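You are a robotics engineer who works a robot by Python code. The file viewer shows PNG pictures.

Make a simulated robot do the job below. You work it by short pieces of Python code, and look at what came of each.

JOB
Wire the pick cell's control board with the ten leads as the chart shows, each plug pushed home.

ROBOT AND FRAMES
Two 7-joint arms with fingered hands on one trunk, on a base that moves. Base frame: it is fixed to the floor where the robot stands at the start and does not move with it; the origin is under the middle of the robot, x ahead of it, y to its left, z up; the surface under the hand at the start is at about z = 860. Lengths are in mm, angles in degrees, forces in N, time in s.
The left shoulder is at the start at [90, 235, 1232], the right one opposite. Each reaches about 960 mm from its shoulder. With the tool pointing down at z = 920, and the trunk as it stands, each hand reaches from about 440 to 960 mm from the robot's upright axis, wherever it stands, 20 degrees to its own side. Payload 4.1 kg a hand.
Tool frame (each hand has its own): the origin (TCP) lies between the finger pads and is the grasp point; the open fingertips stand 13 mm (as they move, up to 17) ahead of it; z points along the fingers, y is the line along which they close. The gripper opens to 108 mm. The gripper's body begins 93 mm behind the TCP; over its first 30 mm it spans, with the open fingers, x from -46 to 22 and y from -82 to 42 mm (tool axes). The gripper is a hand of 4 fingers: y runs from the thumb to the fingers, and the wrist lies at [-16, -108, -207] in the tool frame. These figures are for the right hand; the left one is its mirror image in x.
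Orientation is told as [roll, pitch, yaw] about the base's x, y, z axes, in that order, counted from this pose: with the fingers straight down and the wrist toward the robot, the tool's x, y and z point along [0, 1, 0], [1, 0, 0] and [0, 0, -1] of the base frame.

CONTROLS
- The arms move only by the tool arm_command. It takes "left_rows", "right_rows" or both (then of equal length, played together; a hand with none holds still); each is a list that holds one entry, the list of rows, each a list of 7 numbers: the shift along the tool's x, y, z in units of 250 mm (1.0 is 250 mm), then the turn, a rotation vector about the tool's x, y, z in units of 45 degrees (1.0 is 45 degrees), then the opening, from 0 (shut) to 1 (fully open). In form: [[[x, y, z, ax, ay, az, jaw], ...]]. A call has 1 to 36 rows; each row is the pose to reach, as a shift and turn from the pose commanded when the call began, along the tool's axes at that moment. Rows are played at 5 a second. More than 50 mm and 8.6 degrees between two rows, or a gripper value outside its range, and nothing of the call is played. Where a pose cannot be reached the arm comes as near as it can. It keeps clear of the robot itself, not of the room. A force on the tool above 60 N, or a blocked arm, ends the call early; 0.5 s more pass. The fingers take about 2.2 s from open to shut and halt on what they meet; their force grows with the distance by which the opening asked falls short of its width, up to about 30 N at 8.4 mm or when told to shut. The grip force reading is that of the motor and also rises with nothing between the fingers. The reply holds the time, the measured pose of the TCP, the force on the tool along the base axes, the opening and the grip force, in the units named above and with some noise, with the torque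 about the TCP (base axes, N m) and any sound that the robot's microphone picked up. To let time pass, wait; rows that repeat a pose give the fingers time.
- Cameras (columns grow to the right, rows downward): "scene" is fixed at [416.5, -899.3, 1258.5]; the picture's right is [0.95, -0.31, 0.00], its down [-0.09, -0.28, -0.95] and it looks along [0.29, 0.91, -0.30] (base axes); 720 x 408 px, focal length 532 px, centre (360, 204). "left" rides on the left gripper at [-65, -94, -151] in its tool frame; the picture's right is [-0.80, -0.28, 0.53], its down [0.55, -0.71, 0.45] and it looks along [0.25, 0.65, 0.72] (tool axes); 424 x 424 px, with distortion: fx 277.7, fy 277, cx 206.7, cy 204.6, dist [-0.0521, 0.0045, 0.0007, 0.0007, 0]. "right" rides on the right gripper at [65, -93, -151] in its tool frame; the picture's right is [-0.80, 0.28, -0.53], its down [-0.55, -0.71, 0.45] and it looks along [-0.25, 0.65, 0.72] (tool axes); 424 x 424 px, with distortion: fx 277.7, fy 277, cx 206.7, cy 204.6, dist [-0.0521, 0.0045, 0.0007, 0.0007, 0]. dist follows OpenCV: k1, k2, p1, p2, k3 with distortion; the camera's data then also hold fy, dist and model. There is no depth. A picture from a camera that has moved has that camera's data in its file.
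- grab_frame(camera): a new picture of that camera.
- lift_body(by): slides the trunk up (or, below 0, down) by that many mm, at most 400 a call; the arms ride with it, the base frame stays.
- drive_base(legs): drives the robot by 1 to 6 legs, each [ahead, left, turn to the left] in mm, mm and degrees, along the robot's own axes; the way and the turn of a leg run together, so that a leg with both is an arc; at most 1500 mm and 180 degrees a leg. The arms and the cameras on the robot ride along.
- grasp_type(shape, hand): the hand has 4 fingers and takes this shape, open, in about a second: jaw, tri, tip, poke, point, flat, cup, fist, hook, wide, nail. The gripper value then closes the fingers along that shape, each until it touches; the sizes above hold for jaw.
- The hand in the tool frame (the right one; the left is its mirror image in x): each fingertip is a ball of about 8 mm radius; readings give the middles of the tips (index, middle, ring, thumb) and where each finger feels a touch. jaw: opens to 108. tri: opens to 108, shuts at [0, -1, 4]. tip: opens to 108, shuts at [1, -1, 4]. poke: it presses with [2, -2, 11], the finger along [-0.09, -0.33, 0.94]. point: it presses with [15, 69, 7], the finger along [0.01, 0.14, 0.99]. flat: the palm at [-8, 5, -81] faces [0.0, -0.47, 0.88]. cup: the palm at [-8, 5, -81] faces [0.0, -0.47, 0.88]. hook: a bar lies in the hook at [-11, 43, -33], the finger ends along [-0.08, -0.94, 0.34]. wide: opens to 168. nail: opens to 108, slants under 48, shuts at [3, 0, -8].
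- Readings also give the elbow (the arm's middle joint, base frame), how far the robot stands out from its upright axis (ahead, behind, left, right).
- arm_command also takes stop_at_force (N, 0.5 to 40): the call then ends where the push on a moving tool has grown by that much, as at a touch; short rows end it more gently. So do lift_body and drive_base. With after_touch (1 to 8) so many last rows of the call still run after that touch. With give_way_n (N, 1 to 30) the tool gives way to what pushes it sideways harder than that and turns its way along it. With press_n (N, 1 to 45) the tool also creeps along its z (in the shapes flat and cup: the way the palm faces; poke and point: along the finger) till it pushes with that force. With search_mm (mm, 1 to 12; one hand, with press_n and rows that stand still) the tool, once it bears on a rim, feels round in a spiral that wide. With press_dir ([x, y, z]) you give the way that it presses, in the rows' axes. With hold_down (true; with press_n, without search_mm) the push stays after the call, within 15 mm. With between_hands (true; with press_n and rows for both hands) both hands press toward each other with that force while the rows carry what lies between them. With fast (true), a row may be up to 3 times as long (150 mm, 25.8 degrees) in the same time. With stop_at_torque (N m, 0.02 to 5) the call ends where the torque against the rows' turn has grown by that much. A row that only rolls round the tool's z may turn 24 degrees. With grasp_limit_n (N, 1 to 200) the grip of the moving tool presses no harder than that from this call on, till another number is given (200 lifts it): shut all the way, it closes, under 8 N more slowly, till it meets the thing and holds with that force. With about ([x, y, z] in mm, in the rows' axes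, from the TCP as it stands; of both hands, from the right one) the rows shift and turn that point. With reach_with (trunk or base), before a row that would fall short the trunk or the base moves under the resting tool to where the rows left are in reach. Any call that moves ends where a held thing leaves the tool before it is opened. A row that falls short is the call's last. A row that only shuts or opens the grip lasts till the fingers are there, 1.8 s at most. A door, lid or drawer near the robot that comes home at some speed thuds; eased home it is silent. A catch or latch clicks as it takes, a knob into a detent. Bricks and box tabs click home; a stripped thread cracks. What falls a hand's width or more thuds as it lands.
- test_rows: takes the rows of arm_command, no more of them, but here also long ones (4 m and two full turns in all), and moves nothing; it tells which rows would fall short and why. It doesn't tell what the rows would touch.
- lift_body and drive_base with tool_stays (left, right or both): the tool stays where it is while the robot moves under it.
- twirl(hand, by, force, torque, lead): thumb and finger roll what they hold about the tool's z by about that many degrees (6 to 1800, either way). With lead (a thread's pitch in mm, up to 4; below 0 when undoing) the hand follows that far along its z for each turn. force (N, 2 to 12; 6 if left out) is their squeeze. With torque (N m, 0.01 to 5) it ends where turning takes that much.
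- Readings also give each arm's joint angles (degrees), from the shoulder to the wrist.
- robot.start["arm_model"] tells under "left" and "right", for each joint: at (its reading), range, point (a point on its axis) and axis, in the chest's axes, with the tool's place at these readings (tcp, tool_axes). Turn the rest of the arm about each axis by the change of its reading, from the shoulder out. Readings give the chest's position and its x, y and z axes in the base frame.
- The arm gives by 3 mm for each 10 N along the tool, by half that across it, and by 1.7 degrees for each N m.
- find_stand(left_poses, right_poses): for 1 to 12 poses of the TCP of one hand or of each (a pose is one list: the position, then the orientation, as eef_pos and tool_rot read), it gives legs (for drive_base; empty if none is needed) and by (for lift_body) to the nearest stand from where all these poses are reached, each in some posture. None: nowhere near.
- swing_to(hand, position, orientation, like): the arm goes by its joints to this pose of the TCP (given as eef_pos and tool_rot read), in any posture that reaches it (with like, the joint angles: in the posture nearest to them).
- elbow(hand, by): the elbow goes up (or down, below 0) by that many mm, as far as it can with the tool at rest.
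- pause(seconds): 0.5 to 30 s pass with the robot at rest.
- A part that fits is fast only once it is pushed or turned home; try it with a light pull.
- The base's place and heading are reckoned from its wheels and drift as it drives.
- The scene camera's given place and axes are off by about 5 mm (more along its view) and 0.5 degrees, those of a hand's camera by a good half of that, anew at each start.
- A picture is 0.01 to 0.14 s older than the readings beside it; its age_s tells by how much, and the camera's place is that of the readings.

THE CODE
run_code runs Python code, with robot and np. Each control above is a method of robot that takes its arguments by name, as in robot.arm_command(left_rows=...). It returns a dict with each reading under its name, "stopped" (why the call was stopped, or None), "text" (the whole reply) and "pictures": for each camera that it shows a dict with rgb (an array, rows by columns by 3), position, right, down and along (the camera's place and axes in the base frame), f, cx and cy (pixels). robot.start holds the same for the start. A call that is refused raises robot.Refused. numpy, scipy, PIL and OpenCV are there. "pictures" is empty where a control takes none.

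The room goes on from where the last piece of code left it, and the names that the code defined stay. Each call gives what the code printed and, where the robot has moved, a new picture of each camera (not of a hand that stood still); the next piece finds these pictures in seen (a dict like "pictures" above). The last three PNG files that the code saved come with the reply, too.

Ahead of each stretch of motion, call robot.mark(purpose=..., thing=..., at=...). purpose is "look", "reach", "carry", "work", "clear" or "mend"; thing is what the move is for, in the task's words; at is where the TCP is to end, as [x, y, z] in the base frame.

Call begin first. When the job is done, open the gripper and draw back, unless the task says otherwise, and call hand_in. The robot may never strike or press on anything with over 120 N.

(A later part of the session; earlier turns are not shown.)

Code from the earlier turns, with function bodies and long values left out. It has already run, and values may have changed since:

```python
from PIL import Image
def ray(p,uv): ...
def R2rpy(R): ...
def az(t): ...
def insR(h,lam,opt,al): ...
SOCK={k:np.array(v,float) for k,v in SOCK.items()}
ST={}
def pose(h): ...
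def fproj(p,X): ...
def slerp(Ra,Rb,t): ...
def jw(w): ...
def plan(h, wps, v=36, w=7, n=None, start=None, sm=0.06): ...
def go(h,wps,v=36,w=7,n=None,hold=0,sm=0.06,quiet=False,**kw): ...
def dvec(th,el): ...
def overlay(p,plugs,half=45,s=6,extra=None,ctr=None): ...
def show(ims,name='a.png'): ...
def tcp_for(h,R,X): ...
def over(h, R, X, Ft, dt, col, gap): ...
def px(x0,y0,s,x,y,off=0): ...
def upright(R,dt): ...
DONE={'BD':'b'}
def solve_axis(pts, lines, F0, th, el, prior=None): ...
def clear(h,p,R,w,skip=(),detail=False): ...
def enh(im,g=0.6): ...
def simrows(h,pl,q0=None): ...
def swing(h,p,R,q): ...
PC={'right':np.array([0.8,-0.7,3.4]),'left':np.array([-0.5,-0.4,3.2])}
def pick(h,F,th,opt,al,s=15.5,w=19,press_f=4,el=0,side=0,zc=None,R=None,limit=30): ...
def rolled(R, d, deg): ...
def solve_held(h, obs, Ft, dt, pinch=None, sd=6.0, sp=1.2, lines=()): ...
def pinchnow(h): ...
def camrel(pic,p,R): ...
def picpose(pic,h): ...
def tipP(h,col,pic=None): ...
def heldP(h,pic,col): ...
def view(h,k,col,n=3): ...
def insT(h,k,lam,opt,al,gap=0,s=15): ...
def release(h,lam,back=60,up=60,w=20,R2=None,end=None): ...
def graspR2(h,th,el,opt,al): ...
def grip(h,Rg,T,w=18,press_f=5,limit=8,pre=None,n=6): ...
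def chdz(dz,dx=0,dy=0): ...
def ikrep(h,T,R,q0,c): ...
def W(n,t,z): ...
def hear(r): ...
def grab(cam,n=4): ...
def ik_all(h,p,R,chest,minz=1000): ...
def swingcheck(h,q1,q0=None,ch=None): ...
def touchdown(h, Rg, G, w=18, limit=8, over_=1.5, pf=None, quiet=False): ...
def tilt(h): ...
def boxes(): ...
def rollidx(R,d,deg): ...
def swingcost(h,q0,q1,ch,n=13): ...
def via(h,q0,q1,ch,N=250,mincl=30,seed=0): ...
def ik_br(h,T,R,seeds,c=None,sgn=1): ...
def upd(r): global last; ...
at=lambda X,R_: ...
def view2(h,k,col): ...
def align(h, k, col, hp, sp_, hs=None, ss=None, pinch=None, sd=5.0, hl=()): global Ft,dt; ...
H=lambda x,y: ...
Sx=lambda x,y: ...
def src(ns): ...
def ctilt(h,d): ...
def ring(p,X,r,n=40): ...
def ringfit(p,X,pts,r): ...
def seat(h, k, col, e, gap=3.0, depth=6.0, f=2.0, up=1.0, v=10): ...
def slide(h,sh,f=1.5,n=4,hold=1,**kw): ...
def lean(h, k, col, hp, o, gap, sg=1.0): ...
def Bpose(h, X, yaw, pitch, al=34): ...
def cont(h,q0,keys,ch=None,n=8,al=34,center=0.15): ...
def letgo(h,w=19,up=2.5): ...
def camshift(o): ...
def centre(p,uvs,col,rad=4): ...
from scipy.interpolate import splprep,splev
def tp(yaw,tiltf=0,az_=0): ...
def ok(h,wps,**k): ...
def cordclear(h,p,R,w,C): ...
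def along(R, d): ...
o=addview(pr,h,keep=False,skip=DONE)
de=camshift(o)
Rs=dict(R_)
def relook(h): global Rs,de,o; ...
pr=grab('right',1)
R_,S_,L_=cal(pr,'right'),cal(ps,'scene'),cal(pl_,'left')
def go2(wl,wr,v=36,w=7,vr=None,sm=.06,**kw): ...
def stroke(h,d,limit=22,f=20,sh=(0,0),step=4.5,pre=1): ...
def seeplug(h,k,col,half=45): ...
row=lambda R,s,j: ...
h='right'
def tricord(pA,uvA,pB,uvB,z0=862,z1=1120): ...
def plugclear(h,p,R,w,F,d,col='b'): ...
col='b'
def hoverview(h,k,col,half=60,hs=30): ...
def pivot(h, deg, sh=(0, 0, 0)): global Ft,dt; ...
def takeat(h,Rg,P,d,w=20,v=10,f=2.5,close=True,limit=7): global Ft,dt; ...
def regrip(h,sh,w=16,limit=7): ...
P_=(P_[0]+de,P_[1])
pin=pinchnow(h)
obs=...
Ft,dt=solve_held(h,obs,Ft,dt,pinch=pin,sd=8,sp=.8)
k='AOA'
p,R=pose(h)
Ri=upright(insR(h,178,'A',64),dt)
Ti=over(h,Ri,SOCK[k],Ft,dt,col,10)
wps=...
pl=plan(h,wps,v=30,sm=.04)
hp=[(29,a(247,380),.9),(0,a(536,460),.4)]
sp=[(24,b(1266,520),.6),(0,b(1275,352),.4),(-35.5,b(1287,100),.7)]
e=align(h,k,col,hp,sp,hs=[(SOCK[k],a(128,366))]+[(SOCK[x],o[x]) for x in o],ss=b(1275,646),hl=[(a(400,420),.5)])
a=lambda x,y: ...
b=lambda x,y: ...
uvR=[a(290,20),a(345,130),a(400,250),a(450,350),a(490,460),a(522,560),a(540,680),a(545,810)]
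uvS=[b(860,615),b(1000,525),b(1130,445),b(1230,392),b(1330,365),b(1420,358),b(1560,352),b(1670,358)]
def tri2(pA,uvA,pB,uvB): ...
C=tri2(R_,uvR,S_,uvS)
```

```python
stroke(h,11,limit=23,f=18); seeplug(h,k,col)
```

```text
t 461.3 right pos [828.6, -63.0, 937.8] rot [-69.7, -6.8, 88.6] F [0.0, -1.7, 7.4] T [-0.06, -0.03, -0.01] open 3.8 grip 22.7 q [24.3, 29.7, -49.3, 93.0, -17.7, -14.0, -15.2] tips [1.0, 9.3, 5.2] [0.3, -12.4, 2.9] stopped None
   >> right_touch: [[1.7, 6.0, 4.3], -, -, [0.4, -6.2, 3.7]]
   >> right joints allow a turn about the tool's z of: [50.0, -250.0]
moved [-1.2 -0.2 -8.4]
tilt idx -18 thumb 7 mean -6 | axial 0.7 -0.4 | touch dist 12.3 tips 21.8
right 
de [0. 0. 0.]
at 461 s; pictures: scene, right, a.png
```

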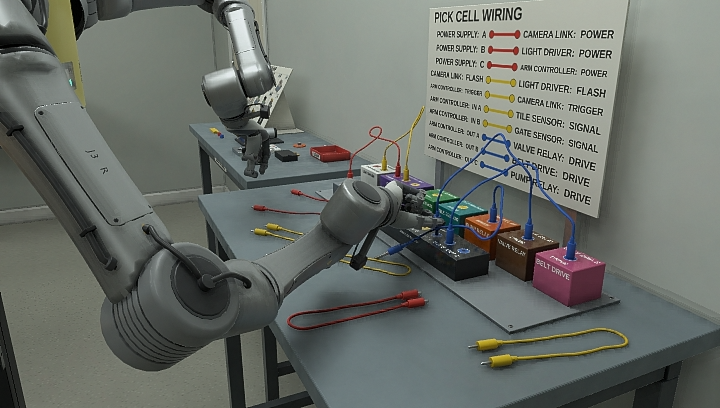

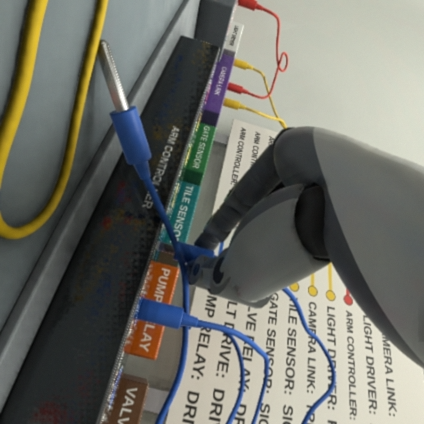

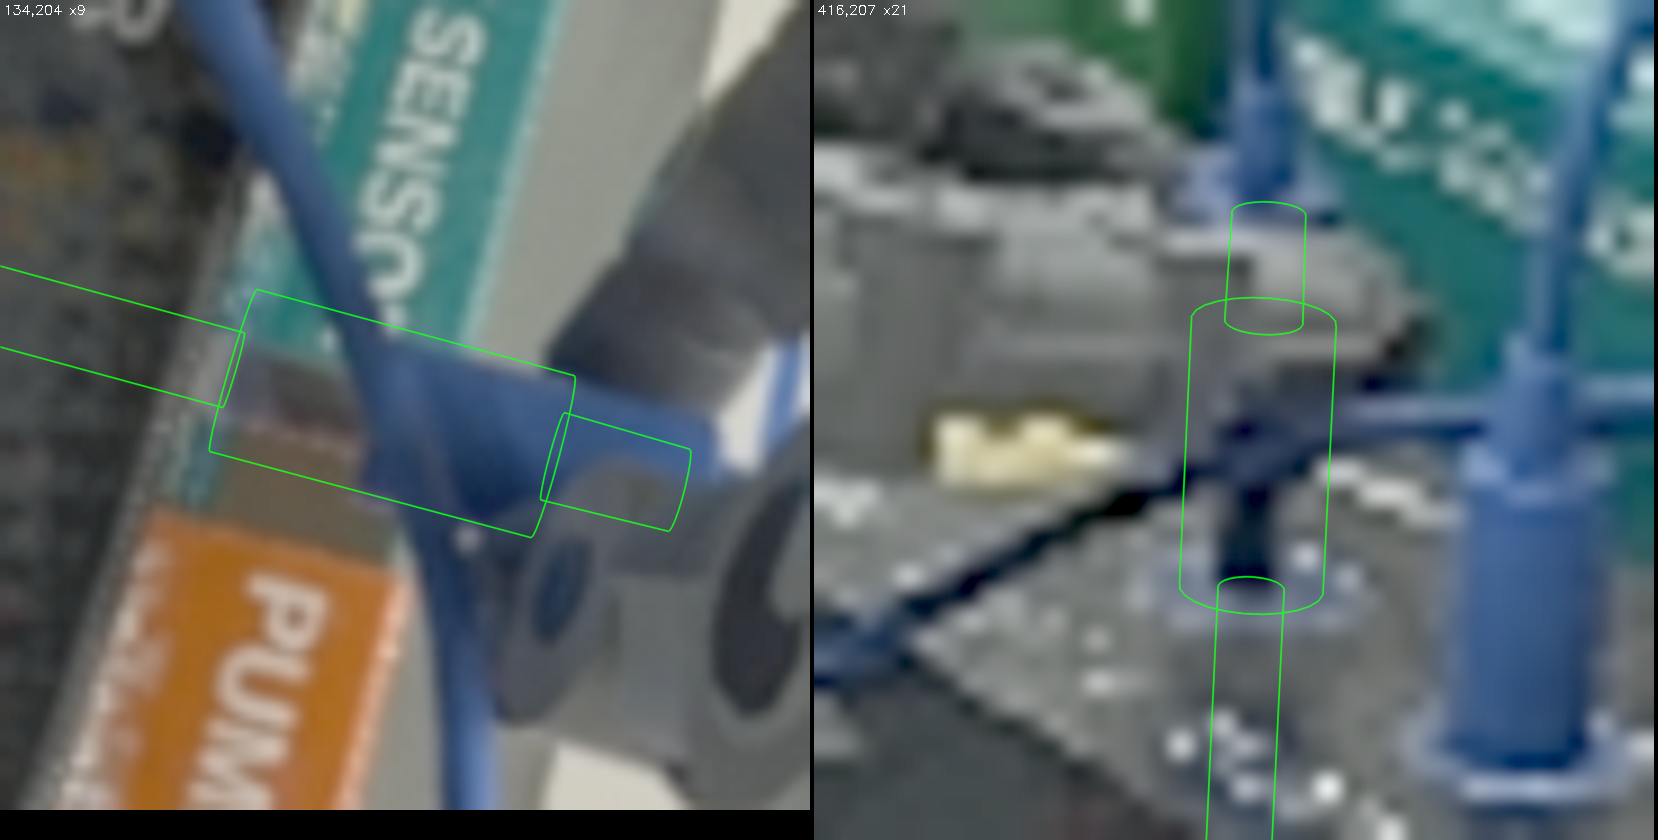

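```python
stroke(h,16,limit=23,f=14,sh=(0,-0.8),pre=0); seeplug(h,k,col)
```

```text
!! heard: snap
t 462.6 right pos [829.6, -62.9, 925.8] rot [-69.9, -7.0, 88.7] F [0.7, -2.2, 15.0] T [-0.08, -0.03, -0.02] open 3.7 grip 23.1 q [23.2, 28.2, -48.3, 90.7, -18.7, -11.8, -16.0] tips [1.0, 9.3, 5.2] [1.4, -12.5, 3.7] stopped None
   >> right_touch: [[1.4, 6.4, 3.5], -, -, [1.0, -6.5, 3.7]]
   >> right joints allow a turn about the tool's z of: [50.0, -250.0]
   >> heard: snap
moved [  1.    0.1 -12. ]
tilt idx -31 thumb 1 mean -15 | axial 0.1 -1.1 | touch dist 12.9 tips 21.9
right 
de [0. 0. 0.]
at 463 s; pictures: scene, right, a.png
```

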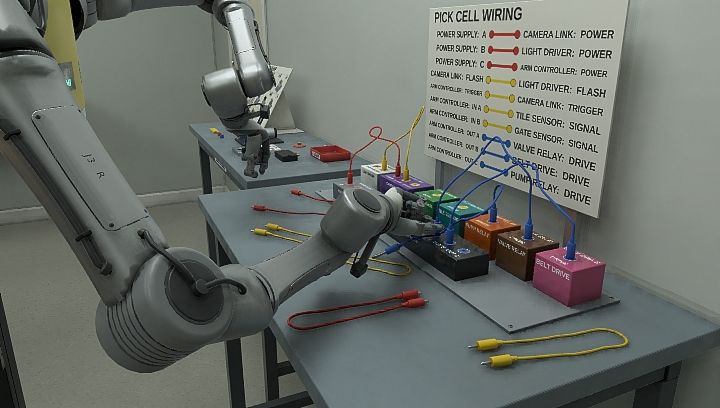

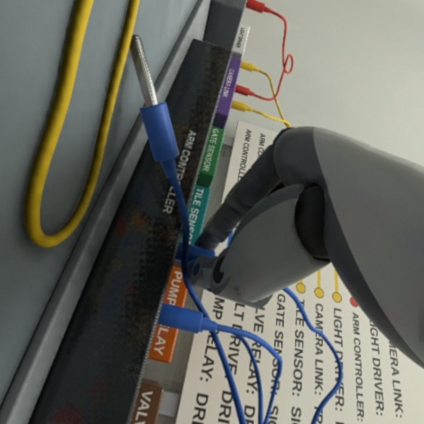

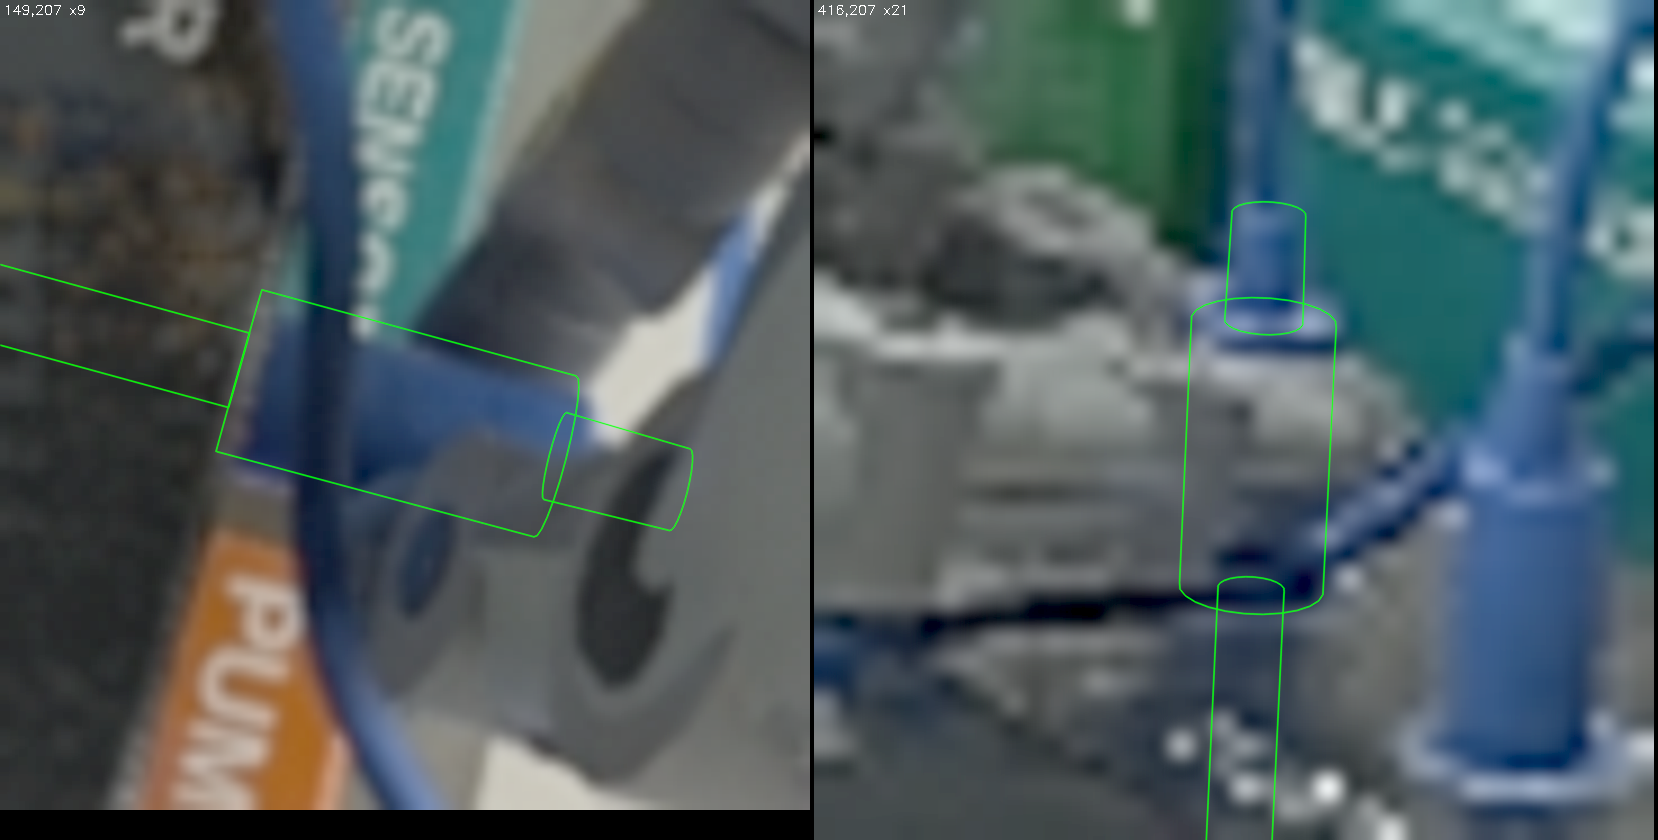

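```python
DONE['AOA']='b'
Fr=np.array([753.,-42,877]); thr,elr=165,-26; dr_=dvec(thr,elr); Pr=Fr-16*dr_
Rg=graspR2(h,thr,elr,'A',68); Tg=tcp_for(h,Rg,Pr); Tp=Tg-Rg[:,2]*34
print(clear(h,Tg,Rg,22,('table',),True))
robot.mark(purpose='clear',thing='blue plug in OUT A',at=[790,-60,950])
letgo(h,20,up=4.5)
p,R=pose(h); l=az(178)
wps=[(p+l*25+[0,0,12],R,jw(20)),(p+l*58+[0,4,16],slerp(R,Rg,.35),jw(20)),(Tp+[0,0,8],slerp(R,Rg,.85),jw(20)),(Tp,Rg,jw(20))]
pl=plan(h,wps,sm=.04); print([clear(h,a,b,20,('plugAOA','cordAOA'),True)[0] for a,b,j in pl]); simrows(h,pl)
if ok(h,wps,sm=.04):
    robot.mark(purpose='reach',thing='pump relay lead, second plug',at=[float(x) for x in Tg])
    go(h,wps,sm=.04,grasp_limit_n=7); relook(h)
    P1=[(Fr,dr_,'b')]; show([enh(overlay(Rs,P1,half=60,s=7)),enh(overlay(S_,P1,half=28,s=15))])
```

```text
(8.9, 'ctrl', [-10.0, 31.0, -34.0])
released [-0.6, 0.4, 0.4] None
[7.3, 14.7, 17.9, 22.8, 28.1, 29.2, 27.9, 26.5, 25.5, 24.5, 22.6, 20.7, 20.2]
sim: q [59, 42, -71, 99, 71, -45, -9] worst 0 minmarg 34 arm 65 maxstep 10 elbow [ 528. -415. 1188.]
13 rows: every row is in reach
t 467.2 right pos [765.2, -44.9, 921.8] rot [-3.8, -0.1, 74.9] F [-0.2, -0.2, -0.7] T [0.0, 0.01, 0.02] open 20.9 grip 0.0 q [57.4, 42.1, -69.5, 100.4, 69.5, -46.5, -8.9] tips [0.1, 18.2, 3.5] [-1.4, -18.0, 2.8] stopped None
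   >> right joints allow a turn about the tool's z of: [140.0, -170.0]
   err [-0.1 -0.3  0.4] ang 0.2
right PC(0.9,0.3|0.10) AP(0.8,0.2|0.06) LP(1.5,-0.6|0.03) CT(1.0,0.1|0.07)
de [-1.  -0.3  0.1]
at 467 s; pictures: scene, right, a.png
```

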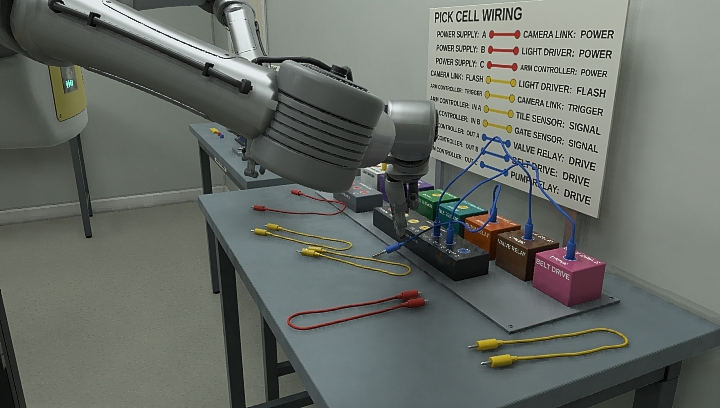

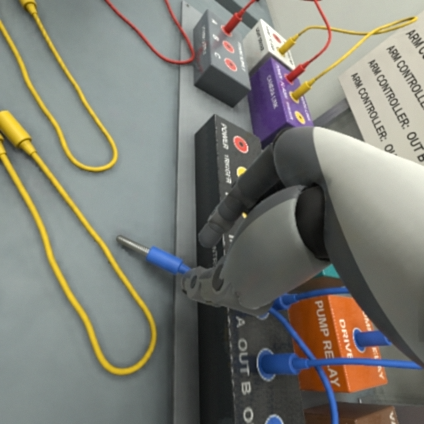

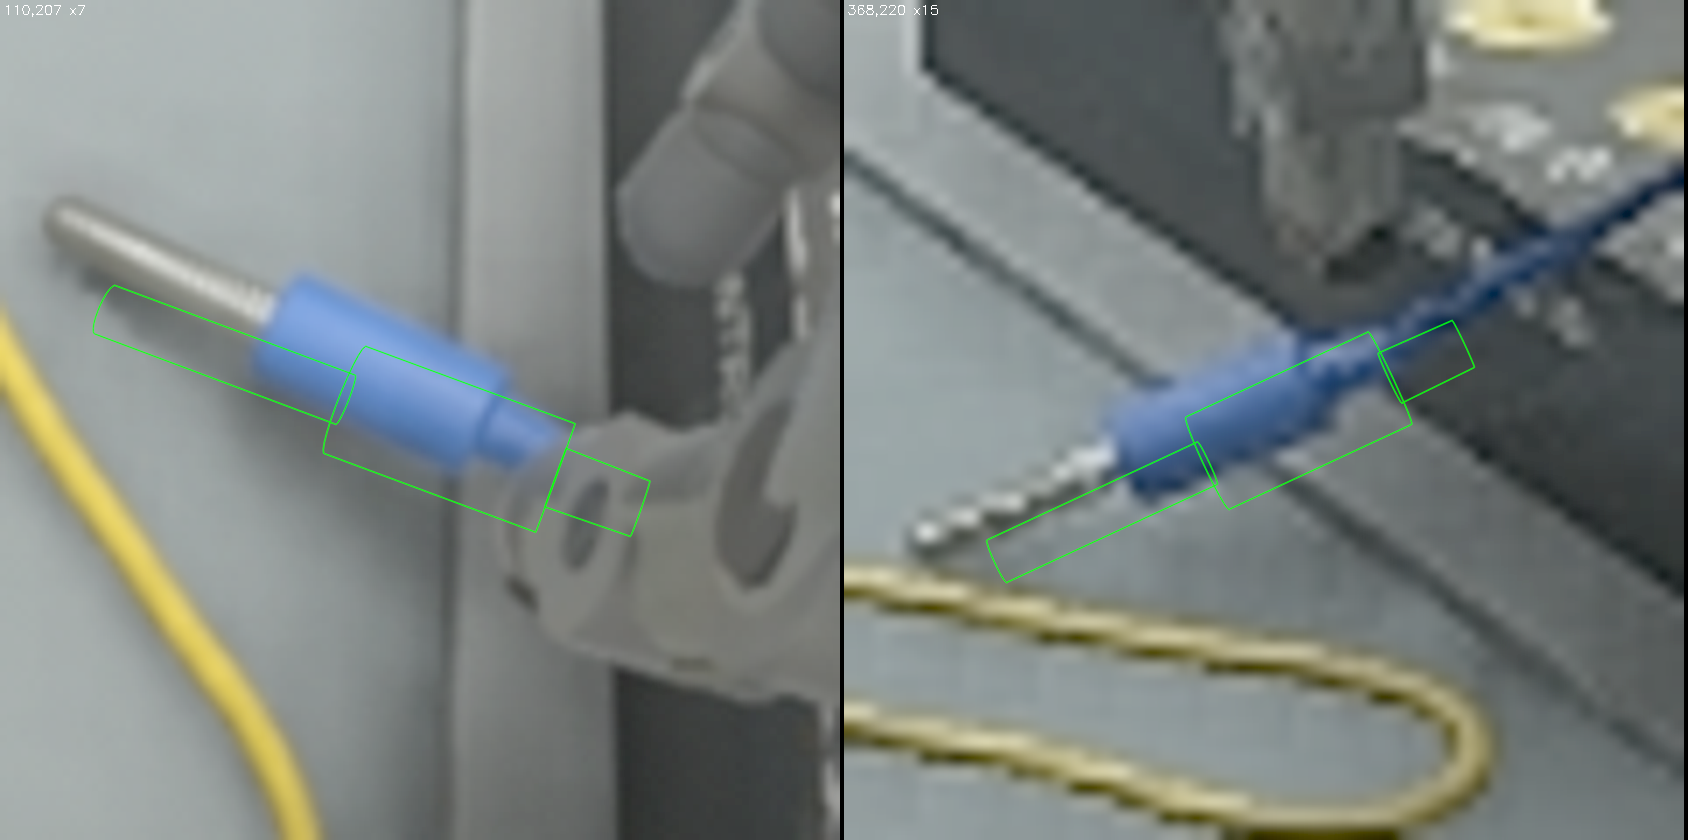

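```python
import inspect
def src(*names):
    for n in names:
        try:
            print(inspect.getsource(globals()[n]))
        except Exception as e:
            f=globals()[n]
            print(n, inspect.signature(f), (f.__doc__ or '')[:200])
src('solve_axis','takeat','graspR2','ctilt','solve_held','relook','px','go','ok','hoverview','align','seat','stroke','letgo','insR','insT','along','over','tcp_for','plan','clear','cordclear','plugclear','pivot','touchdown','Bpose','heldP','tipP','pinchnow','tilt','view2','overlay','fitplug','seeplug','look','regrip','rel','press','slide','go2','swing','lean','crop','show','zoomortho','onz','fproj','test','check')
```

```text
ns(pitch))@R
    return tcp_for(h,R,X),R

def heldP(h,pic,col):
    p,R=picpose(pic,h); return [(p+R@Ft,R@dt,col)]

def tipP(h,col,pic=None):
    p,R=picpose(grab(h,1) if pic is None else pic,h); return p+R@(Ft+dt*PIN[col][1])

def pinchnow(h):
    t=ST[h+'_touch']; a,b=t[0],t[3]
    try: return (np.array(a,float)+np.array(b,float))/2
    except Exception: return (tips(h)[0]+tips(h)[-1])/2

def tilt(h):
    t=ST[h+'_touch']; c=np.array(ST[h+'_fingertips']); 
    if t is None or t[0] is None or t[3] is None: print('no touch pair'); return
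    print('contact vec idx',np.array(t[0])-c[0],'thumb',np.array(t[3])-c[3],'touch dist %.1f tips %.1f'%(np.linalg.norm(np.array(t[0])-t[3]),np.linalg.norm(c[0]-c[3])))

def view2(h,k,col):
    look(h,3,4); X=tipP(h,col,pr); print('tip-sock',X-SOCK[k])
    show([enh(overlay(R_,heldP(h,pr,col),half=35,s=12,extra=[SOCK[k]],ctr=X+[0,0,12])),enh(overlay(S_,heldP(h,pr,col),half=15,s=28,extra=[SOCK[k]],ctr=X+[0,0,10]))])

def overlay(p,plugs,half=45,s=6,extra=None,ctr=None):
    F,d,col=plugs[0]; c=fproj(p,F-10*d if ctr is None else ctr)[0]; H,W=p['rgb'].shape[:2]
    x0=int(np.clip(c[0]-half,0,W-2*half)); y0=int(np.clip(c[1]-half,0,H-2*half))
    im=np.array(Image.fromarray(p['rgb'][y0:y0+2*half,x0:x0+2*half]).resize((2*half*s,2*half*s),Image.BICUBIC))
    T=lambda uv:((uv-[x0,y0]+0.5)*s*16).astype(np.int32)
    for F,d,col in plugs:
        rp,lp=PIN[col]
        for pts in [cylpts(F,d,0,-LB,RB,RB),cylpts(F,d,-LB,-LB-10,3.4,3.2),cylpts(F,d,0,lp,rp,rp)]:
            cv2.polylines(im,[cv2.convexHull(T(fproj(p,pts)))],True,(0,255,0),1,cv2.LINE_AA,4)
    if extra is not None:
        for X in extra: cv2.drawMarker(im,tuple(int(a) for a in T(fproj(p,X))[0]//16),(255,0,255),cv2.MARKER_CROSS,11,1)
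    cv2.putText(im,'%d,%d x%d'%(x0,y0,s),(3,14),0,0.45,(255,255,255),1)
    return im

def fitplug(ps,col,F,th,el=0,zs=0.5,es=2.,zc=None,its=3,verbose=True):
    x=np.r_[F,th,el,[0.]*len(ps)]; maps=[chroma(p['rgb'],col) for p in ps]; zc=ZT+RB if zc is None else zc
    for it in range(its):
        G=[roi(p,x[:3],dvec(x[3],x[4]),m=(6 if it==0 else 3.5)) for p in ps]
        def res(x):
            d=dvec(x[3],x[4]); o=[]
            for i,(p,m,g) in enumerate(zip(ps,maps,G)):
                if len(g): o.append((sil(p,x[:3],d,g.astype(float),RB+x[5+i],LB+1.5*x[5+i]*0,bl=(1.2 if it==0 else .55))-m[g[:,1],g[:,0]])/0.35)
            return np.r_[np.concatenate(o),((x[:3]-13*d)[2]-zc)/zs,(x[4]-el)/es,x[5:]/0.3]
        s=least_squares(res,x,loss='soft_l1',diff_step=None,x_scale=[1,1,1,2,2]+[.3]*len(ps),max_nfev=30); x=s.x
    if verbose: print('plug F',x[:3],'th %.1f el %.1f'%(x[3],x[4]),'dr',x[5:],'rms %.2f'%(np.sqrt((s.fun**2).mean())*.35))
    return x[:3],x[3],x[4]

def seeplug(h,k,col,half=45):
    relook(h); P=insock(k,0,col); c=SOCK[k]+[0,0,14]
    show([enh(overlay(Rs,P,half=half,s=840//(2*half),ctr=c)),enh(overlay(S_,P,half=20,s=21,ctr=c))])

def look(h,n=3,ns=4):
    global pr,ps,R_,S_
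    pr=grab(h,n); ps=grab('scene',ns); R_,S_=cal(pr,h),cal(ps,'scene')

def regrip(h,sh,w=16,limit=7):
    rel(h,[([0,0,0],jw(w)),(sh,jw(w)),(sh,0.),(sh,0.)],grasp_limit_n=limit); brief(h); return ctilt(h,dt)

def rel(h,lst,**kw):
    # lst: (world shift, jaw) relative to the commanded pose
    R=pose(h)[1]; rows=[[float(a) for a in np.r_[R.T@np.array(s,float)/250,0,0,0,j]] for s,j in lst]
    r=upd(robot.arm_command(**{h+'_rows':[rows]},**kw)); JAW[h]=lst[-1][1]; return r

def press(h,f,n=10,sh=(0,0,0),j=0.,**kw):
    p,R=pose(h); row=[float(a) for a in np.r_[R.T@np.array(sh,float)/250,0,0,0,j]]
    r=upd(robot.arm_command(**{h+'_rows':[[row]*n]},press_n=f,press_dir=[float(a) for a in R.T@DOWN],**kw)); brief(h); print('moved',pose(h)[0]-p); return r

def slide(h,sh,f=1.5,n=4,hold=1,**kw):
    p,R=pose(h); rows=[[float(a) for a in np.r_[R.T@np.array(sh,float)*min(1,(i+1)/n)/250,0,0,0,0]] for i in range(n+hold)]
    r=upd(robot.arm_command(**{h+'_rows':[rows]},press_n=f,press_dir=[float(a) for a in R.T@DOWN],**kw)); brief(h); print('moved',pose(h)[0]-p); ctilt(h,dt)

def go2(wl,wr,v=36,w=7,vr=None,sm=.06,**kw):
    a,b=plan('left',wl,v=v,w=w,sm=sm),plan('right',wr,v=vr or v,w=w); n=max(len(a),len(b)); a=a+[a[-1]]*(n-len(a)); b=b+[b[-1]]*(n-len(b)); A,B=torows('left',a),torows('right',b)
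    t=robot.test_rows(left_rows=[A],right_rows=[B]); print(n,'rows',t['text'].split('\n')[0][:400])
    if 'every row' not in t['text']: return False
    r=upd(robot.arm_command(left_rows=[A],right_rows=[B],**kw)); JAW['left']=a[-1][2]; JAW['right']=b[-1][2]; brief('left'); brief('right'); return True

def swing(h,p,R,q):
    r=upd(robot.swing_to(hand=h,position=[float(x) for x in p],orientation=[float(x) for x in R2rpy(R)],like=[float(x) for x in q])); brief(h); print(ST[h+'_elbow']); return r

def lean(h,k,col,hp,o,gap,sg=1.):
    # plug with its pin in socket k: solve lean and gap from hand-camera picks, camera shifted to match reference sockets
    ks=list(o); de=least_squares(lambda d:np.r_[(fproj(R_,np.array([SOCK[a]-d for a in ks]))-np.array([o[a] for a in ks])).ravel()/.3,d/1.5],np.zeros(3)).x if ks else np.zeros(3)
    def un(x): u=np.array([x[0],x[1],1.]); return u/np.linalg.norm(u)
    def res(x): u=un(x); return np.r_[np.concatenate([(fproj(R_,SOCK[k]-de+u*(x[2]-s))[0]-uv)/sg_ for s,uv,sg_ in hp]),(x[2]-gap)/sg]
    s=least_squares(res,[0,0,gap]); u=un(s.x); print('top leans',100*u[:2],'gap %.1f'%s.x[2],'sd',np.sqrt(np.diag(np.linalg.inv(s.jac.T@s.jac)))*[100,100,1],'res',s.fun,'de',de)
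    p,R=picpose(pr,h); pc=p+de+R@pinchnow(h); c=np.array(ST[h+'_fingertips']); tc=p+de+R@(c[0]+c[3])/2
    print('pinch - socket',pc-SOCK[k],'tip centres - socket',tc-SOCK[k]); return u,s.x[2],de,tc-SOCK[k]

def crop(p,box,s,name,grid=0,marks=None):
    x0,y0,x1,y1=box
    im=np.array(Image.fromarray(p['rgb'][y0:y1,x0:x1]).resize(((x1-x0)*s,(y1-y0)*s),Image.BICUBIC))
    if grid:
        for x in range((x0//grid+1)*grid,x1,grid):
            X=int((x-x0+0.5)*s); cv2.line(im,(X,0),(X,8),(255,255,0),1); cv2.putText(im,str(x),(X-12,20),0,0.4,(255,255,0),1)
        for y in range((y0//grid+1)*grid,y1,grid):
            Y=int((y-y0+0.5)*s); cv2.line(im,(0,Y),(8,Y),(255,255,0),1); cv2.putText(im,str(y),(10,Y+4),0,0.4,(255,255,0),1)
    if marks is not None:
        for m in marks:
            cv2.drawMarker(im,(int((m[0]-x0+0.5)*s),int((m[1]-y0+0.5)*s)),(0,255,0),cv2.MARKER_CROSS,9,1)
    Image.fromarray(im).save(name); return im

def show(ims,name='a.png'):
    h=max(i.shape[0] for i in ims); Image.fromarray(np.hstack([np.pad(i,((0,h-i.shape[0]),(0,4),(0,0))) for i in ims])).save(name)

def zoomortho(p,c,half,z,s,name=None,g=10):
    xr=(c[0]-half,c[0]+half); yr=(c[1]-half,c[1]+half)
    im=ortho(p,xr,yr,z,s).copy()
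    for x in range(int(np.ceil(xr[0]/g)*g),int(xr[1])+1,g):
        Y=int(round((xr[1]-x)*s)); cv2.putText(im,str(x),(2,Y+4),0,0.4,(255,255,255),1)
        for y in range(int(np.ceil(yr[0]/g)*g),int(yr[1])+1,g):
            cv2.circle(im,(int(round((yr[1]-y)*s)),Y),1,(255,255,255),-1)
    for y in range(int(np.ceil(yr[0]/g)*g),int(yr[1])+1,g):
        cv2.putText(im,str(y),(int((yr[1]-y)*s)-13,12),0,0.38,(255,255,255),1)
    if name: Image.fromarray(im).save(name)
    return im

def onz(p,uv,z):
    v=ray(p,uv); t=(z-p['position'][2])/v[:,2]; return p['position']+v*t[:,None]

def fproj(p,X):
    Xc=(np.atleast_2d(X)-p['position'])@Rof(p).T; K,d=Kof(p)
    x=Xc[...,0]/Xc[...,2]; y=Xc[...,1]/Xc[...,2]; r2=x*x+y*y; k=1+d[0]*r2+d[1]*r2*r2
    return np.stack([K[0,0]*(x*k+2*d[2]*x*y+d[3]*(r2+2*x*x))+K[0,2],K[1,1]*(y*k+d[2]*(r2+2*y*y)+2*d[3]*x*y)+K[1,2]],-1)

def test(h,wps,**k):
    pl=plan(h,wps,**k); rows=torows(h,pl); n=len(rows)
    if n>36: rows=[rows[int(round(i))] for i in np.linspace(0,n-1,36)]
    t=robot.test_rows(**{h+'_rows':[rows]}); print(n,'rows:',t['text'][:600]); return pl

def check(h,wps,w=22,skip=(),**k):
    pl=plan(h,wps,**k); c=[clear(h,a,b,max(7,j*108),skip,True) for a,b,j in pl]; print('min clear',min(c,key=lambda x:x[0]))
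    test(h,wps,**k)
at 467 s; pictures: none, as the robot has not moved
```

```python
h='right'; col='b'; k='AOC'
hp=lambda x,y:px(110,207,7,x,y); sp=lambda x,y:px(368,220,15,x,y,844)
F,th,el=solve_axis([(Rs,0,hp(272,322),.7),(Rs,-25,hp(490,424),1.),(Rs,29,hp(50,215),1.),(S_,0,sp(1122,452),.6),(S_,-25,sp(1312,375),.7),(S_,29,sp(912,542),.8)],[],[742,-33,877],160,-25)
d=dvec(th,el); print(F+29*d, F-25*d)
show([enh(overlay(Rs,[(F,d,'b')],half=80,s=5)),enh(overlay(S_,[(F,d,'b')],half=40,s=10))])
Image.fromarray(enh(np.array(Image.fromarray(S_['rgb']).resize((1440,816),Image.BICUBIC)))).save('b.png')
print(PC, boxes())
```

```text
F [743.5 -36.1 877.2] th,el [159.7 -25. ] sd [0.5 0.7 1.  2.1 2.4] res [ 1.4  0.6 -1.1 -0.5 -0.1  0.1 -0.4  0.1 -0.8  0.2 -0.4 -0.2]
[718.8 -27.  865. ] [764.8 -44.  887.7]
{'right': array([ 0.8, -0.7,  3.4]), 'left': array([-0.5, -0.4,  3.2])} {'ctrl': (784, 851.5, -281, 24, 865, 906.8), 'psu': (784, 851.5, 113, 250.5, 865, 906.8), 'board': (764, 985, -446, 324, 850, 865.8), 'table': (470, 1080, -600, 470, 800, 862), 'chart': (1028, 1050, -345, 235, 958, 1330), 'wall': (1075, 1200, -2000, 2000, 0, 3000), 'L': (886.5, 956, 215, 309.5, 865, 927.8), 'C': (886.5, 956, 58.5, 195.5, 865, 927.8), 'G': (886.5, 956, -47, 30.5, 865, 927.8), 'T': (886.5, 956, -142.5, -65, 865, 927.8), 'P': (886.5, 956, -237.5, -160, 865, 927.8), 'V': (886.5, 956, -333, -255, 865, 927.8), 'B': (886.5, 956, -428, -350, 865, 927.8), 'plugBD': (np.float64(916.8622339700931), np.float64(927.8622339700931), np.float64(-395.1227374226665), np.float64(-384.1227374226665), np.float64(926.6382256428478), np.float64(960.6382256428478)), 'plugAOB': (np.float64(812.0152987502747), np.float64(823.0152987502747), np.float64(-219.41554848473152), np.float64(-208.41554848473152), np.float64(906.6138802550074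), np.float64(940.6138802550074)), 'plugLF': (np.float64(916.8622339700931), np.float64(927.8622339700931), np.float64(233.28634793594298), np.float64(244.28634793594298), np.float64(926.6382256428478), np.float64(960.6382256428478)), 'plugCF': (np.float64(916.8622339700931), np.float64(927.8622339700931), np.float64(119.3361796143596), np.float64(130.3361796143596), np.float64(926.6382256428478), np.float64(960.6382256428478)), 'plugPA': (np.float64(812.0152987502746), np.float64(823.0152987502746), np.float64(216.2574704663879), np.float64(227.2574704663879), np.float64(906.6138802550074), np.float64(940.6138802550074)), 'plugCP': (np.float64(916.8622339700931), np.float64(927.8622339700931), np.float64(161.30561649371288), np.float64(172.30561649371288), np.float64(926.6382256428478), np.float64(960.6382256428478)), 'plugVR': (np.float64(916.8622339700931), np.float64(927.8622339700931), np.float64(-300.3521659838113), np.float64(-289.3521659838113), np.float64(926.6382256428478), np.float64(960.6382256428478)), 'plugPR': (np.float64(916.8622339700933), np.float64(927.8622339700933), np.float64(-205.4111200085099), np.float64(-194.4111200085099), np.float64(926.6382256428478), np.float64(960.6382256428478)), 'plugAOA': (np.float64(812.0152987502746), np.float64(823.0152987502746), np.float64(-177.4461116053783), np.float64(-166.4461116053783), np.float64(906.6138802550074), np.float64(940.6138802550074)), 'cordBD': (np.float64(919.3622339700931), np.float64(930.3622339700931), np.float64(-392.6227374226665), np.float64(-386.6227374226665), np.float64(926.6382256428478), np.float64(1011.6382256428478)), 'cordAOB': (np.float64(814.5152987502747), np.float64(825.5152987502747), np.float64(-216.91554848473152), np.float64(-210.91554848473152), np.float64(906.6138802550074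), np.float64(991.6138802550074)), 'cordLF': (np.float64(919.3622339700931), np.float64(930.3622339700931), np.float64(235.78634793594298), np.float64(241.78634793594298), np.float64(926.6382256428478), np.float64(1011.6382256428478)), 'cordCF': (np.float64(919.3622339700931), np.float64(930.3622339700931), np.float64(121.8361796143596), np.float64(127.8361796143596), np.float64(926.6382256428478), np.float64(1011.6382256428478)), 'cordPA': (np.float64(814.5152987502746), np.float64(825.5152987502746), np.float64(218.7574704663879), np.float64(224.7574704663879), np.float64(906.6138802550074), np.float64(991.6138802550074)), 'cordCP': (np.float64(919.3622339700931), np.float64(930.3622339700931), np.float64(163.80561649371288), np.float64(169.80561649371288), np.float64(926.6382256428478), np.float64(1011.6382256428478)), 'cordVR': (np.float64(919.3622339700931), np.float64(930.3622339700931), np.float64(-297.8521659838113), np.float64(-291.8521659838113), np.float64(926.6382256428478), np.float64(1011.6382256428478)), 'cordPR': (np.float64(919.3622339700933), np.float64(930.3622339700933), np.float64(-202.9111200085099), np.float64(-196.9111200085099), np.float64(926.6382256428478), np.float64(1011.6382256428478)), 'cordAOA': (np.float64(814.5152987502746), np.float64(825.5152987502746), np.float64(-174.9461116053783), np.float64(-168.9461116053783), np.float64(906.6138802550074), np.float64(991.6138802550074)), 'archY': (915, 1020, 110, 260, 990, 1100)}
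at 467 s; pictures: a.png, b.png
```

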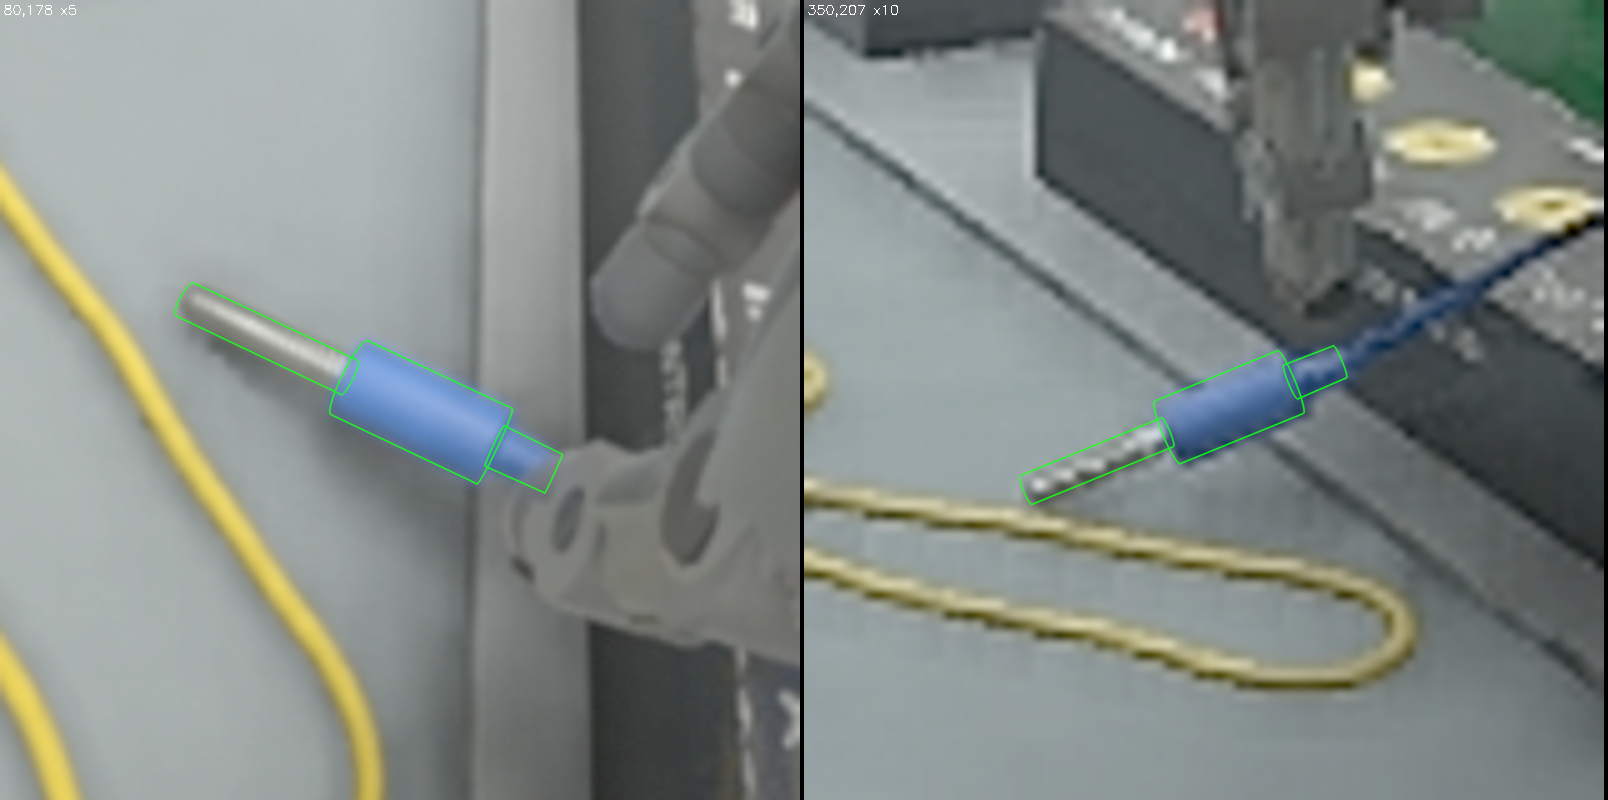

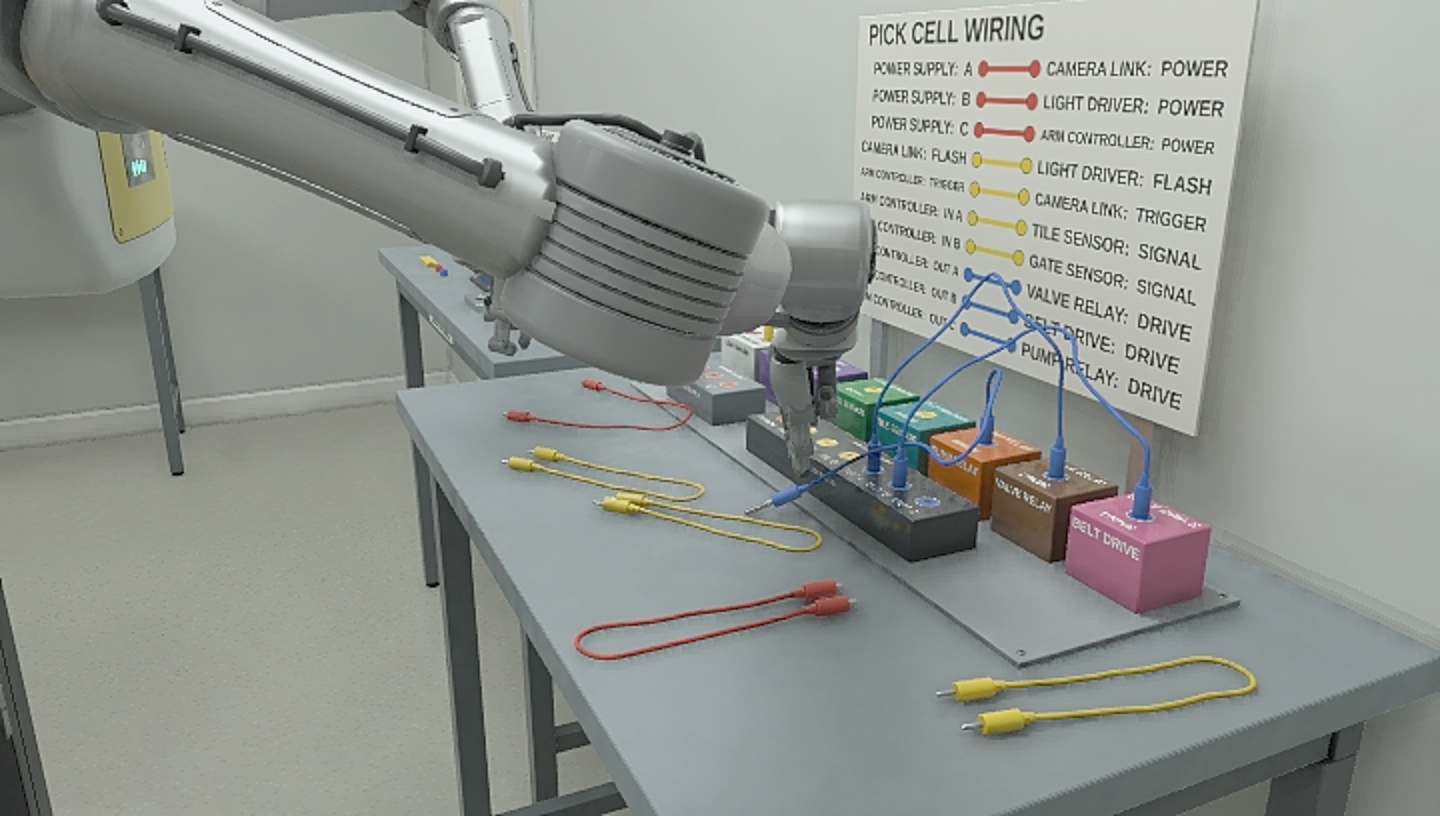

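```python
for al in (58,62,66):
    Rg=graspR2(h,th,el,'A',al); P=F-16*d; T=tcp_for(h,Rg,P)
    print(al,R2rpy(Rg),T,clear(h,T,Rg,20,(),True))
    for lam in (170,185,200,215):
        Ti,Ri=insT(h,'AOC',lam,'A',al,gap=0,s=16)
        print('   ',lam,clear(h,Ti,Ri,12,('ctrl',),True),clear(h,Ti,Ri,12,(),True))
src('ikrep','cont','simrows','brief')
```

```text
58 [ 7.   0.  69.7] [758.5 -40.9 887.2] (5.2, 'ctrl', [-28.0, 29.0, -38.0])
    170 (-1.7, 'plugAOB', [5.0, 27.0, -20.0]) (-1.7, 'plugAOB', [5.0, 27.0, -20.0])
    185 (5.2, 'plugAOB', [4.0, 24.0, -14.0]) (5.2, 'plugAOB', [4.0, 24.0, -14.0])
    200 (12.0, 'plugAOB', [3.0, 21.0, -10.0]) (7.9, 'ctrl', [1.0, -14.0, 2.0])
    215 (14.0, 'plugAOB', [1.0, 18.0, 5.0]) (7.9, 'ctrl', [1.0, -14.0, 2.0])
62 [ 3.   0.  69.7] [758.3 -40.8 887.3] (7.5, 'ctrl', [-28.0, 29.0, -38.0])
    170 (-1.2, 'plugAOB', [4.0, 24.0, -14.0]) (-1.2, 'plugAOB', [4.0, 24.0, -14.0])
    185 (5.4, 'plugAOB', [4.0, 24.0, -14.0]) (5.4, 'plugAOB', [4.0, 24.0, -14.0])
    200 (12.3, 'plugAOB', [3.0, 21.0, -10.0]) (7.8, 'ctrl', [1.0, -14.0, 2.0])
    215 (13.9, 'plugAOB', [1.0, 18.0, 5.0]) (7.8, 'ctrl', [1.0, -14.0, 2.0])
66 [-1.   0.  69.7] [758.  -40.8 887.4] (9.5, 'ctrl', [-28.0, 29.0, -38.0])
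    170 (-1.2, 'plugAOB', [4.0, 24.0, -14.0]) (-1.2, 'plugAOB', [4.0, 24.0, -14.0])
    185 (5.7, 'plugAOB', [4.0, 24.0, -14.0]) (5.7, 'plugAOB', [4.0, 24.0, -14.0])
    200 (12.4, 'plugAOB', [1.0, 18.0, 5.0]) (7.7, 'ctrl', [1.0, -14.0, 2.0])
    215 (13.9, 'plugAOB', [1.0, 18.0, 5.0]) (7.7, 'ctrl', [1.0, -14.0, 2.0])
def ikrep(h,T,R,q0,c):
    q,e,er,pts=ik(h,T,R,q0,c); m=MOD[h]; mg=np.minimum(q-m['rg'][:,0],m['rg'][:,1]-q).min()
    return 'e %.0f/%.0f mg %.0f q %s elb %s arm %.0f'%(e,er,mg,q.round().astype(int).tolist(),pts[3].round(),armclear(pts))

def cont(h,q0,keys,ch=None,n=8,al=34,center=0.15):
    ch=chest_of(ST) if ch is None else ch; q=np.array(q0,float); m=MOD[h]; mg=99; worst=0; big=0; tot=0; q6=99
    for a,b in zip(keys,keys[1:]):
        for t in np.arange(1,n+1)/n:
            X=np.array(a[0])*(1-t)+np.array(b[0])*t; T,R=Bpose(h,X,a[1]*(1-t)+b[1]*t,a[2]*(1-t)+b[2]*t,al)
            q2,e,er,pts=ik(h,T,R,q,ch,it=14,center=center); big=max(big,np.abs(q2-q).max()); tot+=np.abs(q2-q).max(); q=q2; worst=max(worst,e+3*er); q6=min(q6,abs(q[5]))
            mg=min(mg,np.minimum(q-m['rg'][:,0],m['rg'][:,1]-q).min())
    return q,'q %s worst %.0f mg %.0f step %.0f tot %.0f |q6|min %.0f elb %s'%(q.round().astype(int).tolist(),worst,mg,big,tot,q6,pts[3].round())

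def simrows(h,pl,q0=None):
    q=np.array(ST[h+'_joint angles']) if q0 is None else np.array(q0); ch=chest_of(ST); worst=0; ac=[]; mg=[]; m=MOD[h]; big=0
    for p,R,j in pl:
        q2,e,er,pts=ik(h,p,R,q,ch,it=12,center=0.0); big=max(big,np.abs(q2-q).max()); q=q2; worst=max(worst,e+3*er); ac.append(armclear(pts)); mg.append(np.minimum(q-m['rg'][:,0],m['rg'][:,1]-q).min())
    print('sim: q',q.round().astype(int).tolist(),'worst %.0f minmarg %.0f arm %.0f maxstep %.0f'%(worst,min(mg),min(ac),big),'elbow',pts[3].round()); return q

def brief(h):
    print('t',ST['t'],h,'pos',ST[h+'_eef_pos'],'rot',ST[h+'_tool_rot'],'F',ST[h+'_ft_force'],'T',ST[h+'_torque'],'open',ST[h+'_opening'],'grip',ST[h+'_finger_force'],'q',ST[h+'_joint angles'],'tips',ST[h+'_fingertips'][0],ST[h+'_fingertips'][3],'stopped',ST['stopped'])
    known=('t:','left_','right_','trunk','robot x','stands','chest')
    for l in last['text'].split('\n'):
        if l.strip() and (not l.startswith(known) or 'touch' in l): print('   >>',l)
at 467 s; pictures: none, as the robot has not moved
```

```python
Rg=graspR2(h,th,el,'A',63); P=F-15.5*d
robot.mark(purpose='reach',thing='third blue lead, free plug',at=[float(x) for x in tcp_for(h,Rg,P)])
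takeat(h,Rg,P,d)
relook(h); p,R=picpose(pr,h); Ft=R.T@(F-p-de); print('Ft',Ft,'dt',dt,'pinch',pinchnow(h))
Pl=[(p+de+R@Ft,R@dt,col)]
show([enh(overlay(Rs,Pl,half=70,s=6,ctr=F+8*d)),enh(overlay(S_,Pl,half=30,s=14,ctr=F+4*d))])
```

```text
rel T [ 0.3 -2.7 -0.6] [0.9, 0.9, 1.2]  None
t 470.8 right pos [758.2, -43.8, 885.6] rot [1.9, 0.1, 69.8] F [-0.3, -0.1, 0.3] T [0.0, 0.0, -0.04] open 5.7 grip 6.6 q [54.9, 39.7, -69.6, 96.1, 71.0, -45.5, -6.4] tips [1.4, 11.8, 5.3] [1.2, -12.4, 3.2] stopped None
   >> right_touch: [[2.1, 6.9, 4.0], -, -, [0.8, -5.1, 2.7]]
   >> right joints allow a turn about the tool's z of: [120.0, -160.0]
tilt idx -17 thumb -2 mean -9 | axial 0.0 -0.6 | touch dist 12.1 tips 24.3
right PC(2.4,1.8|0.10) AP(2.4,1.2|0.06) CT(3.5,2.3|0.08)
de [-1.7 -0.  -0.7]
Ft [16.2  0.1  9.5] dt [ 0.9 -0.   0.5] pinch [1.5 0.9 3.4]
at 471 s; pictures: scene, right, a.png
```

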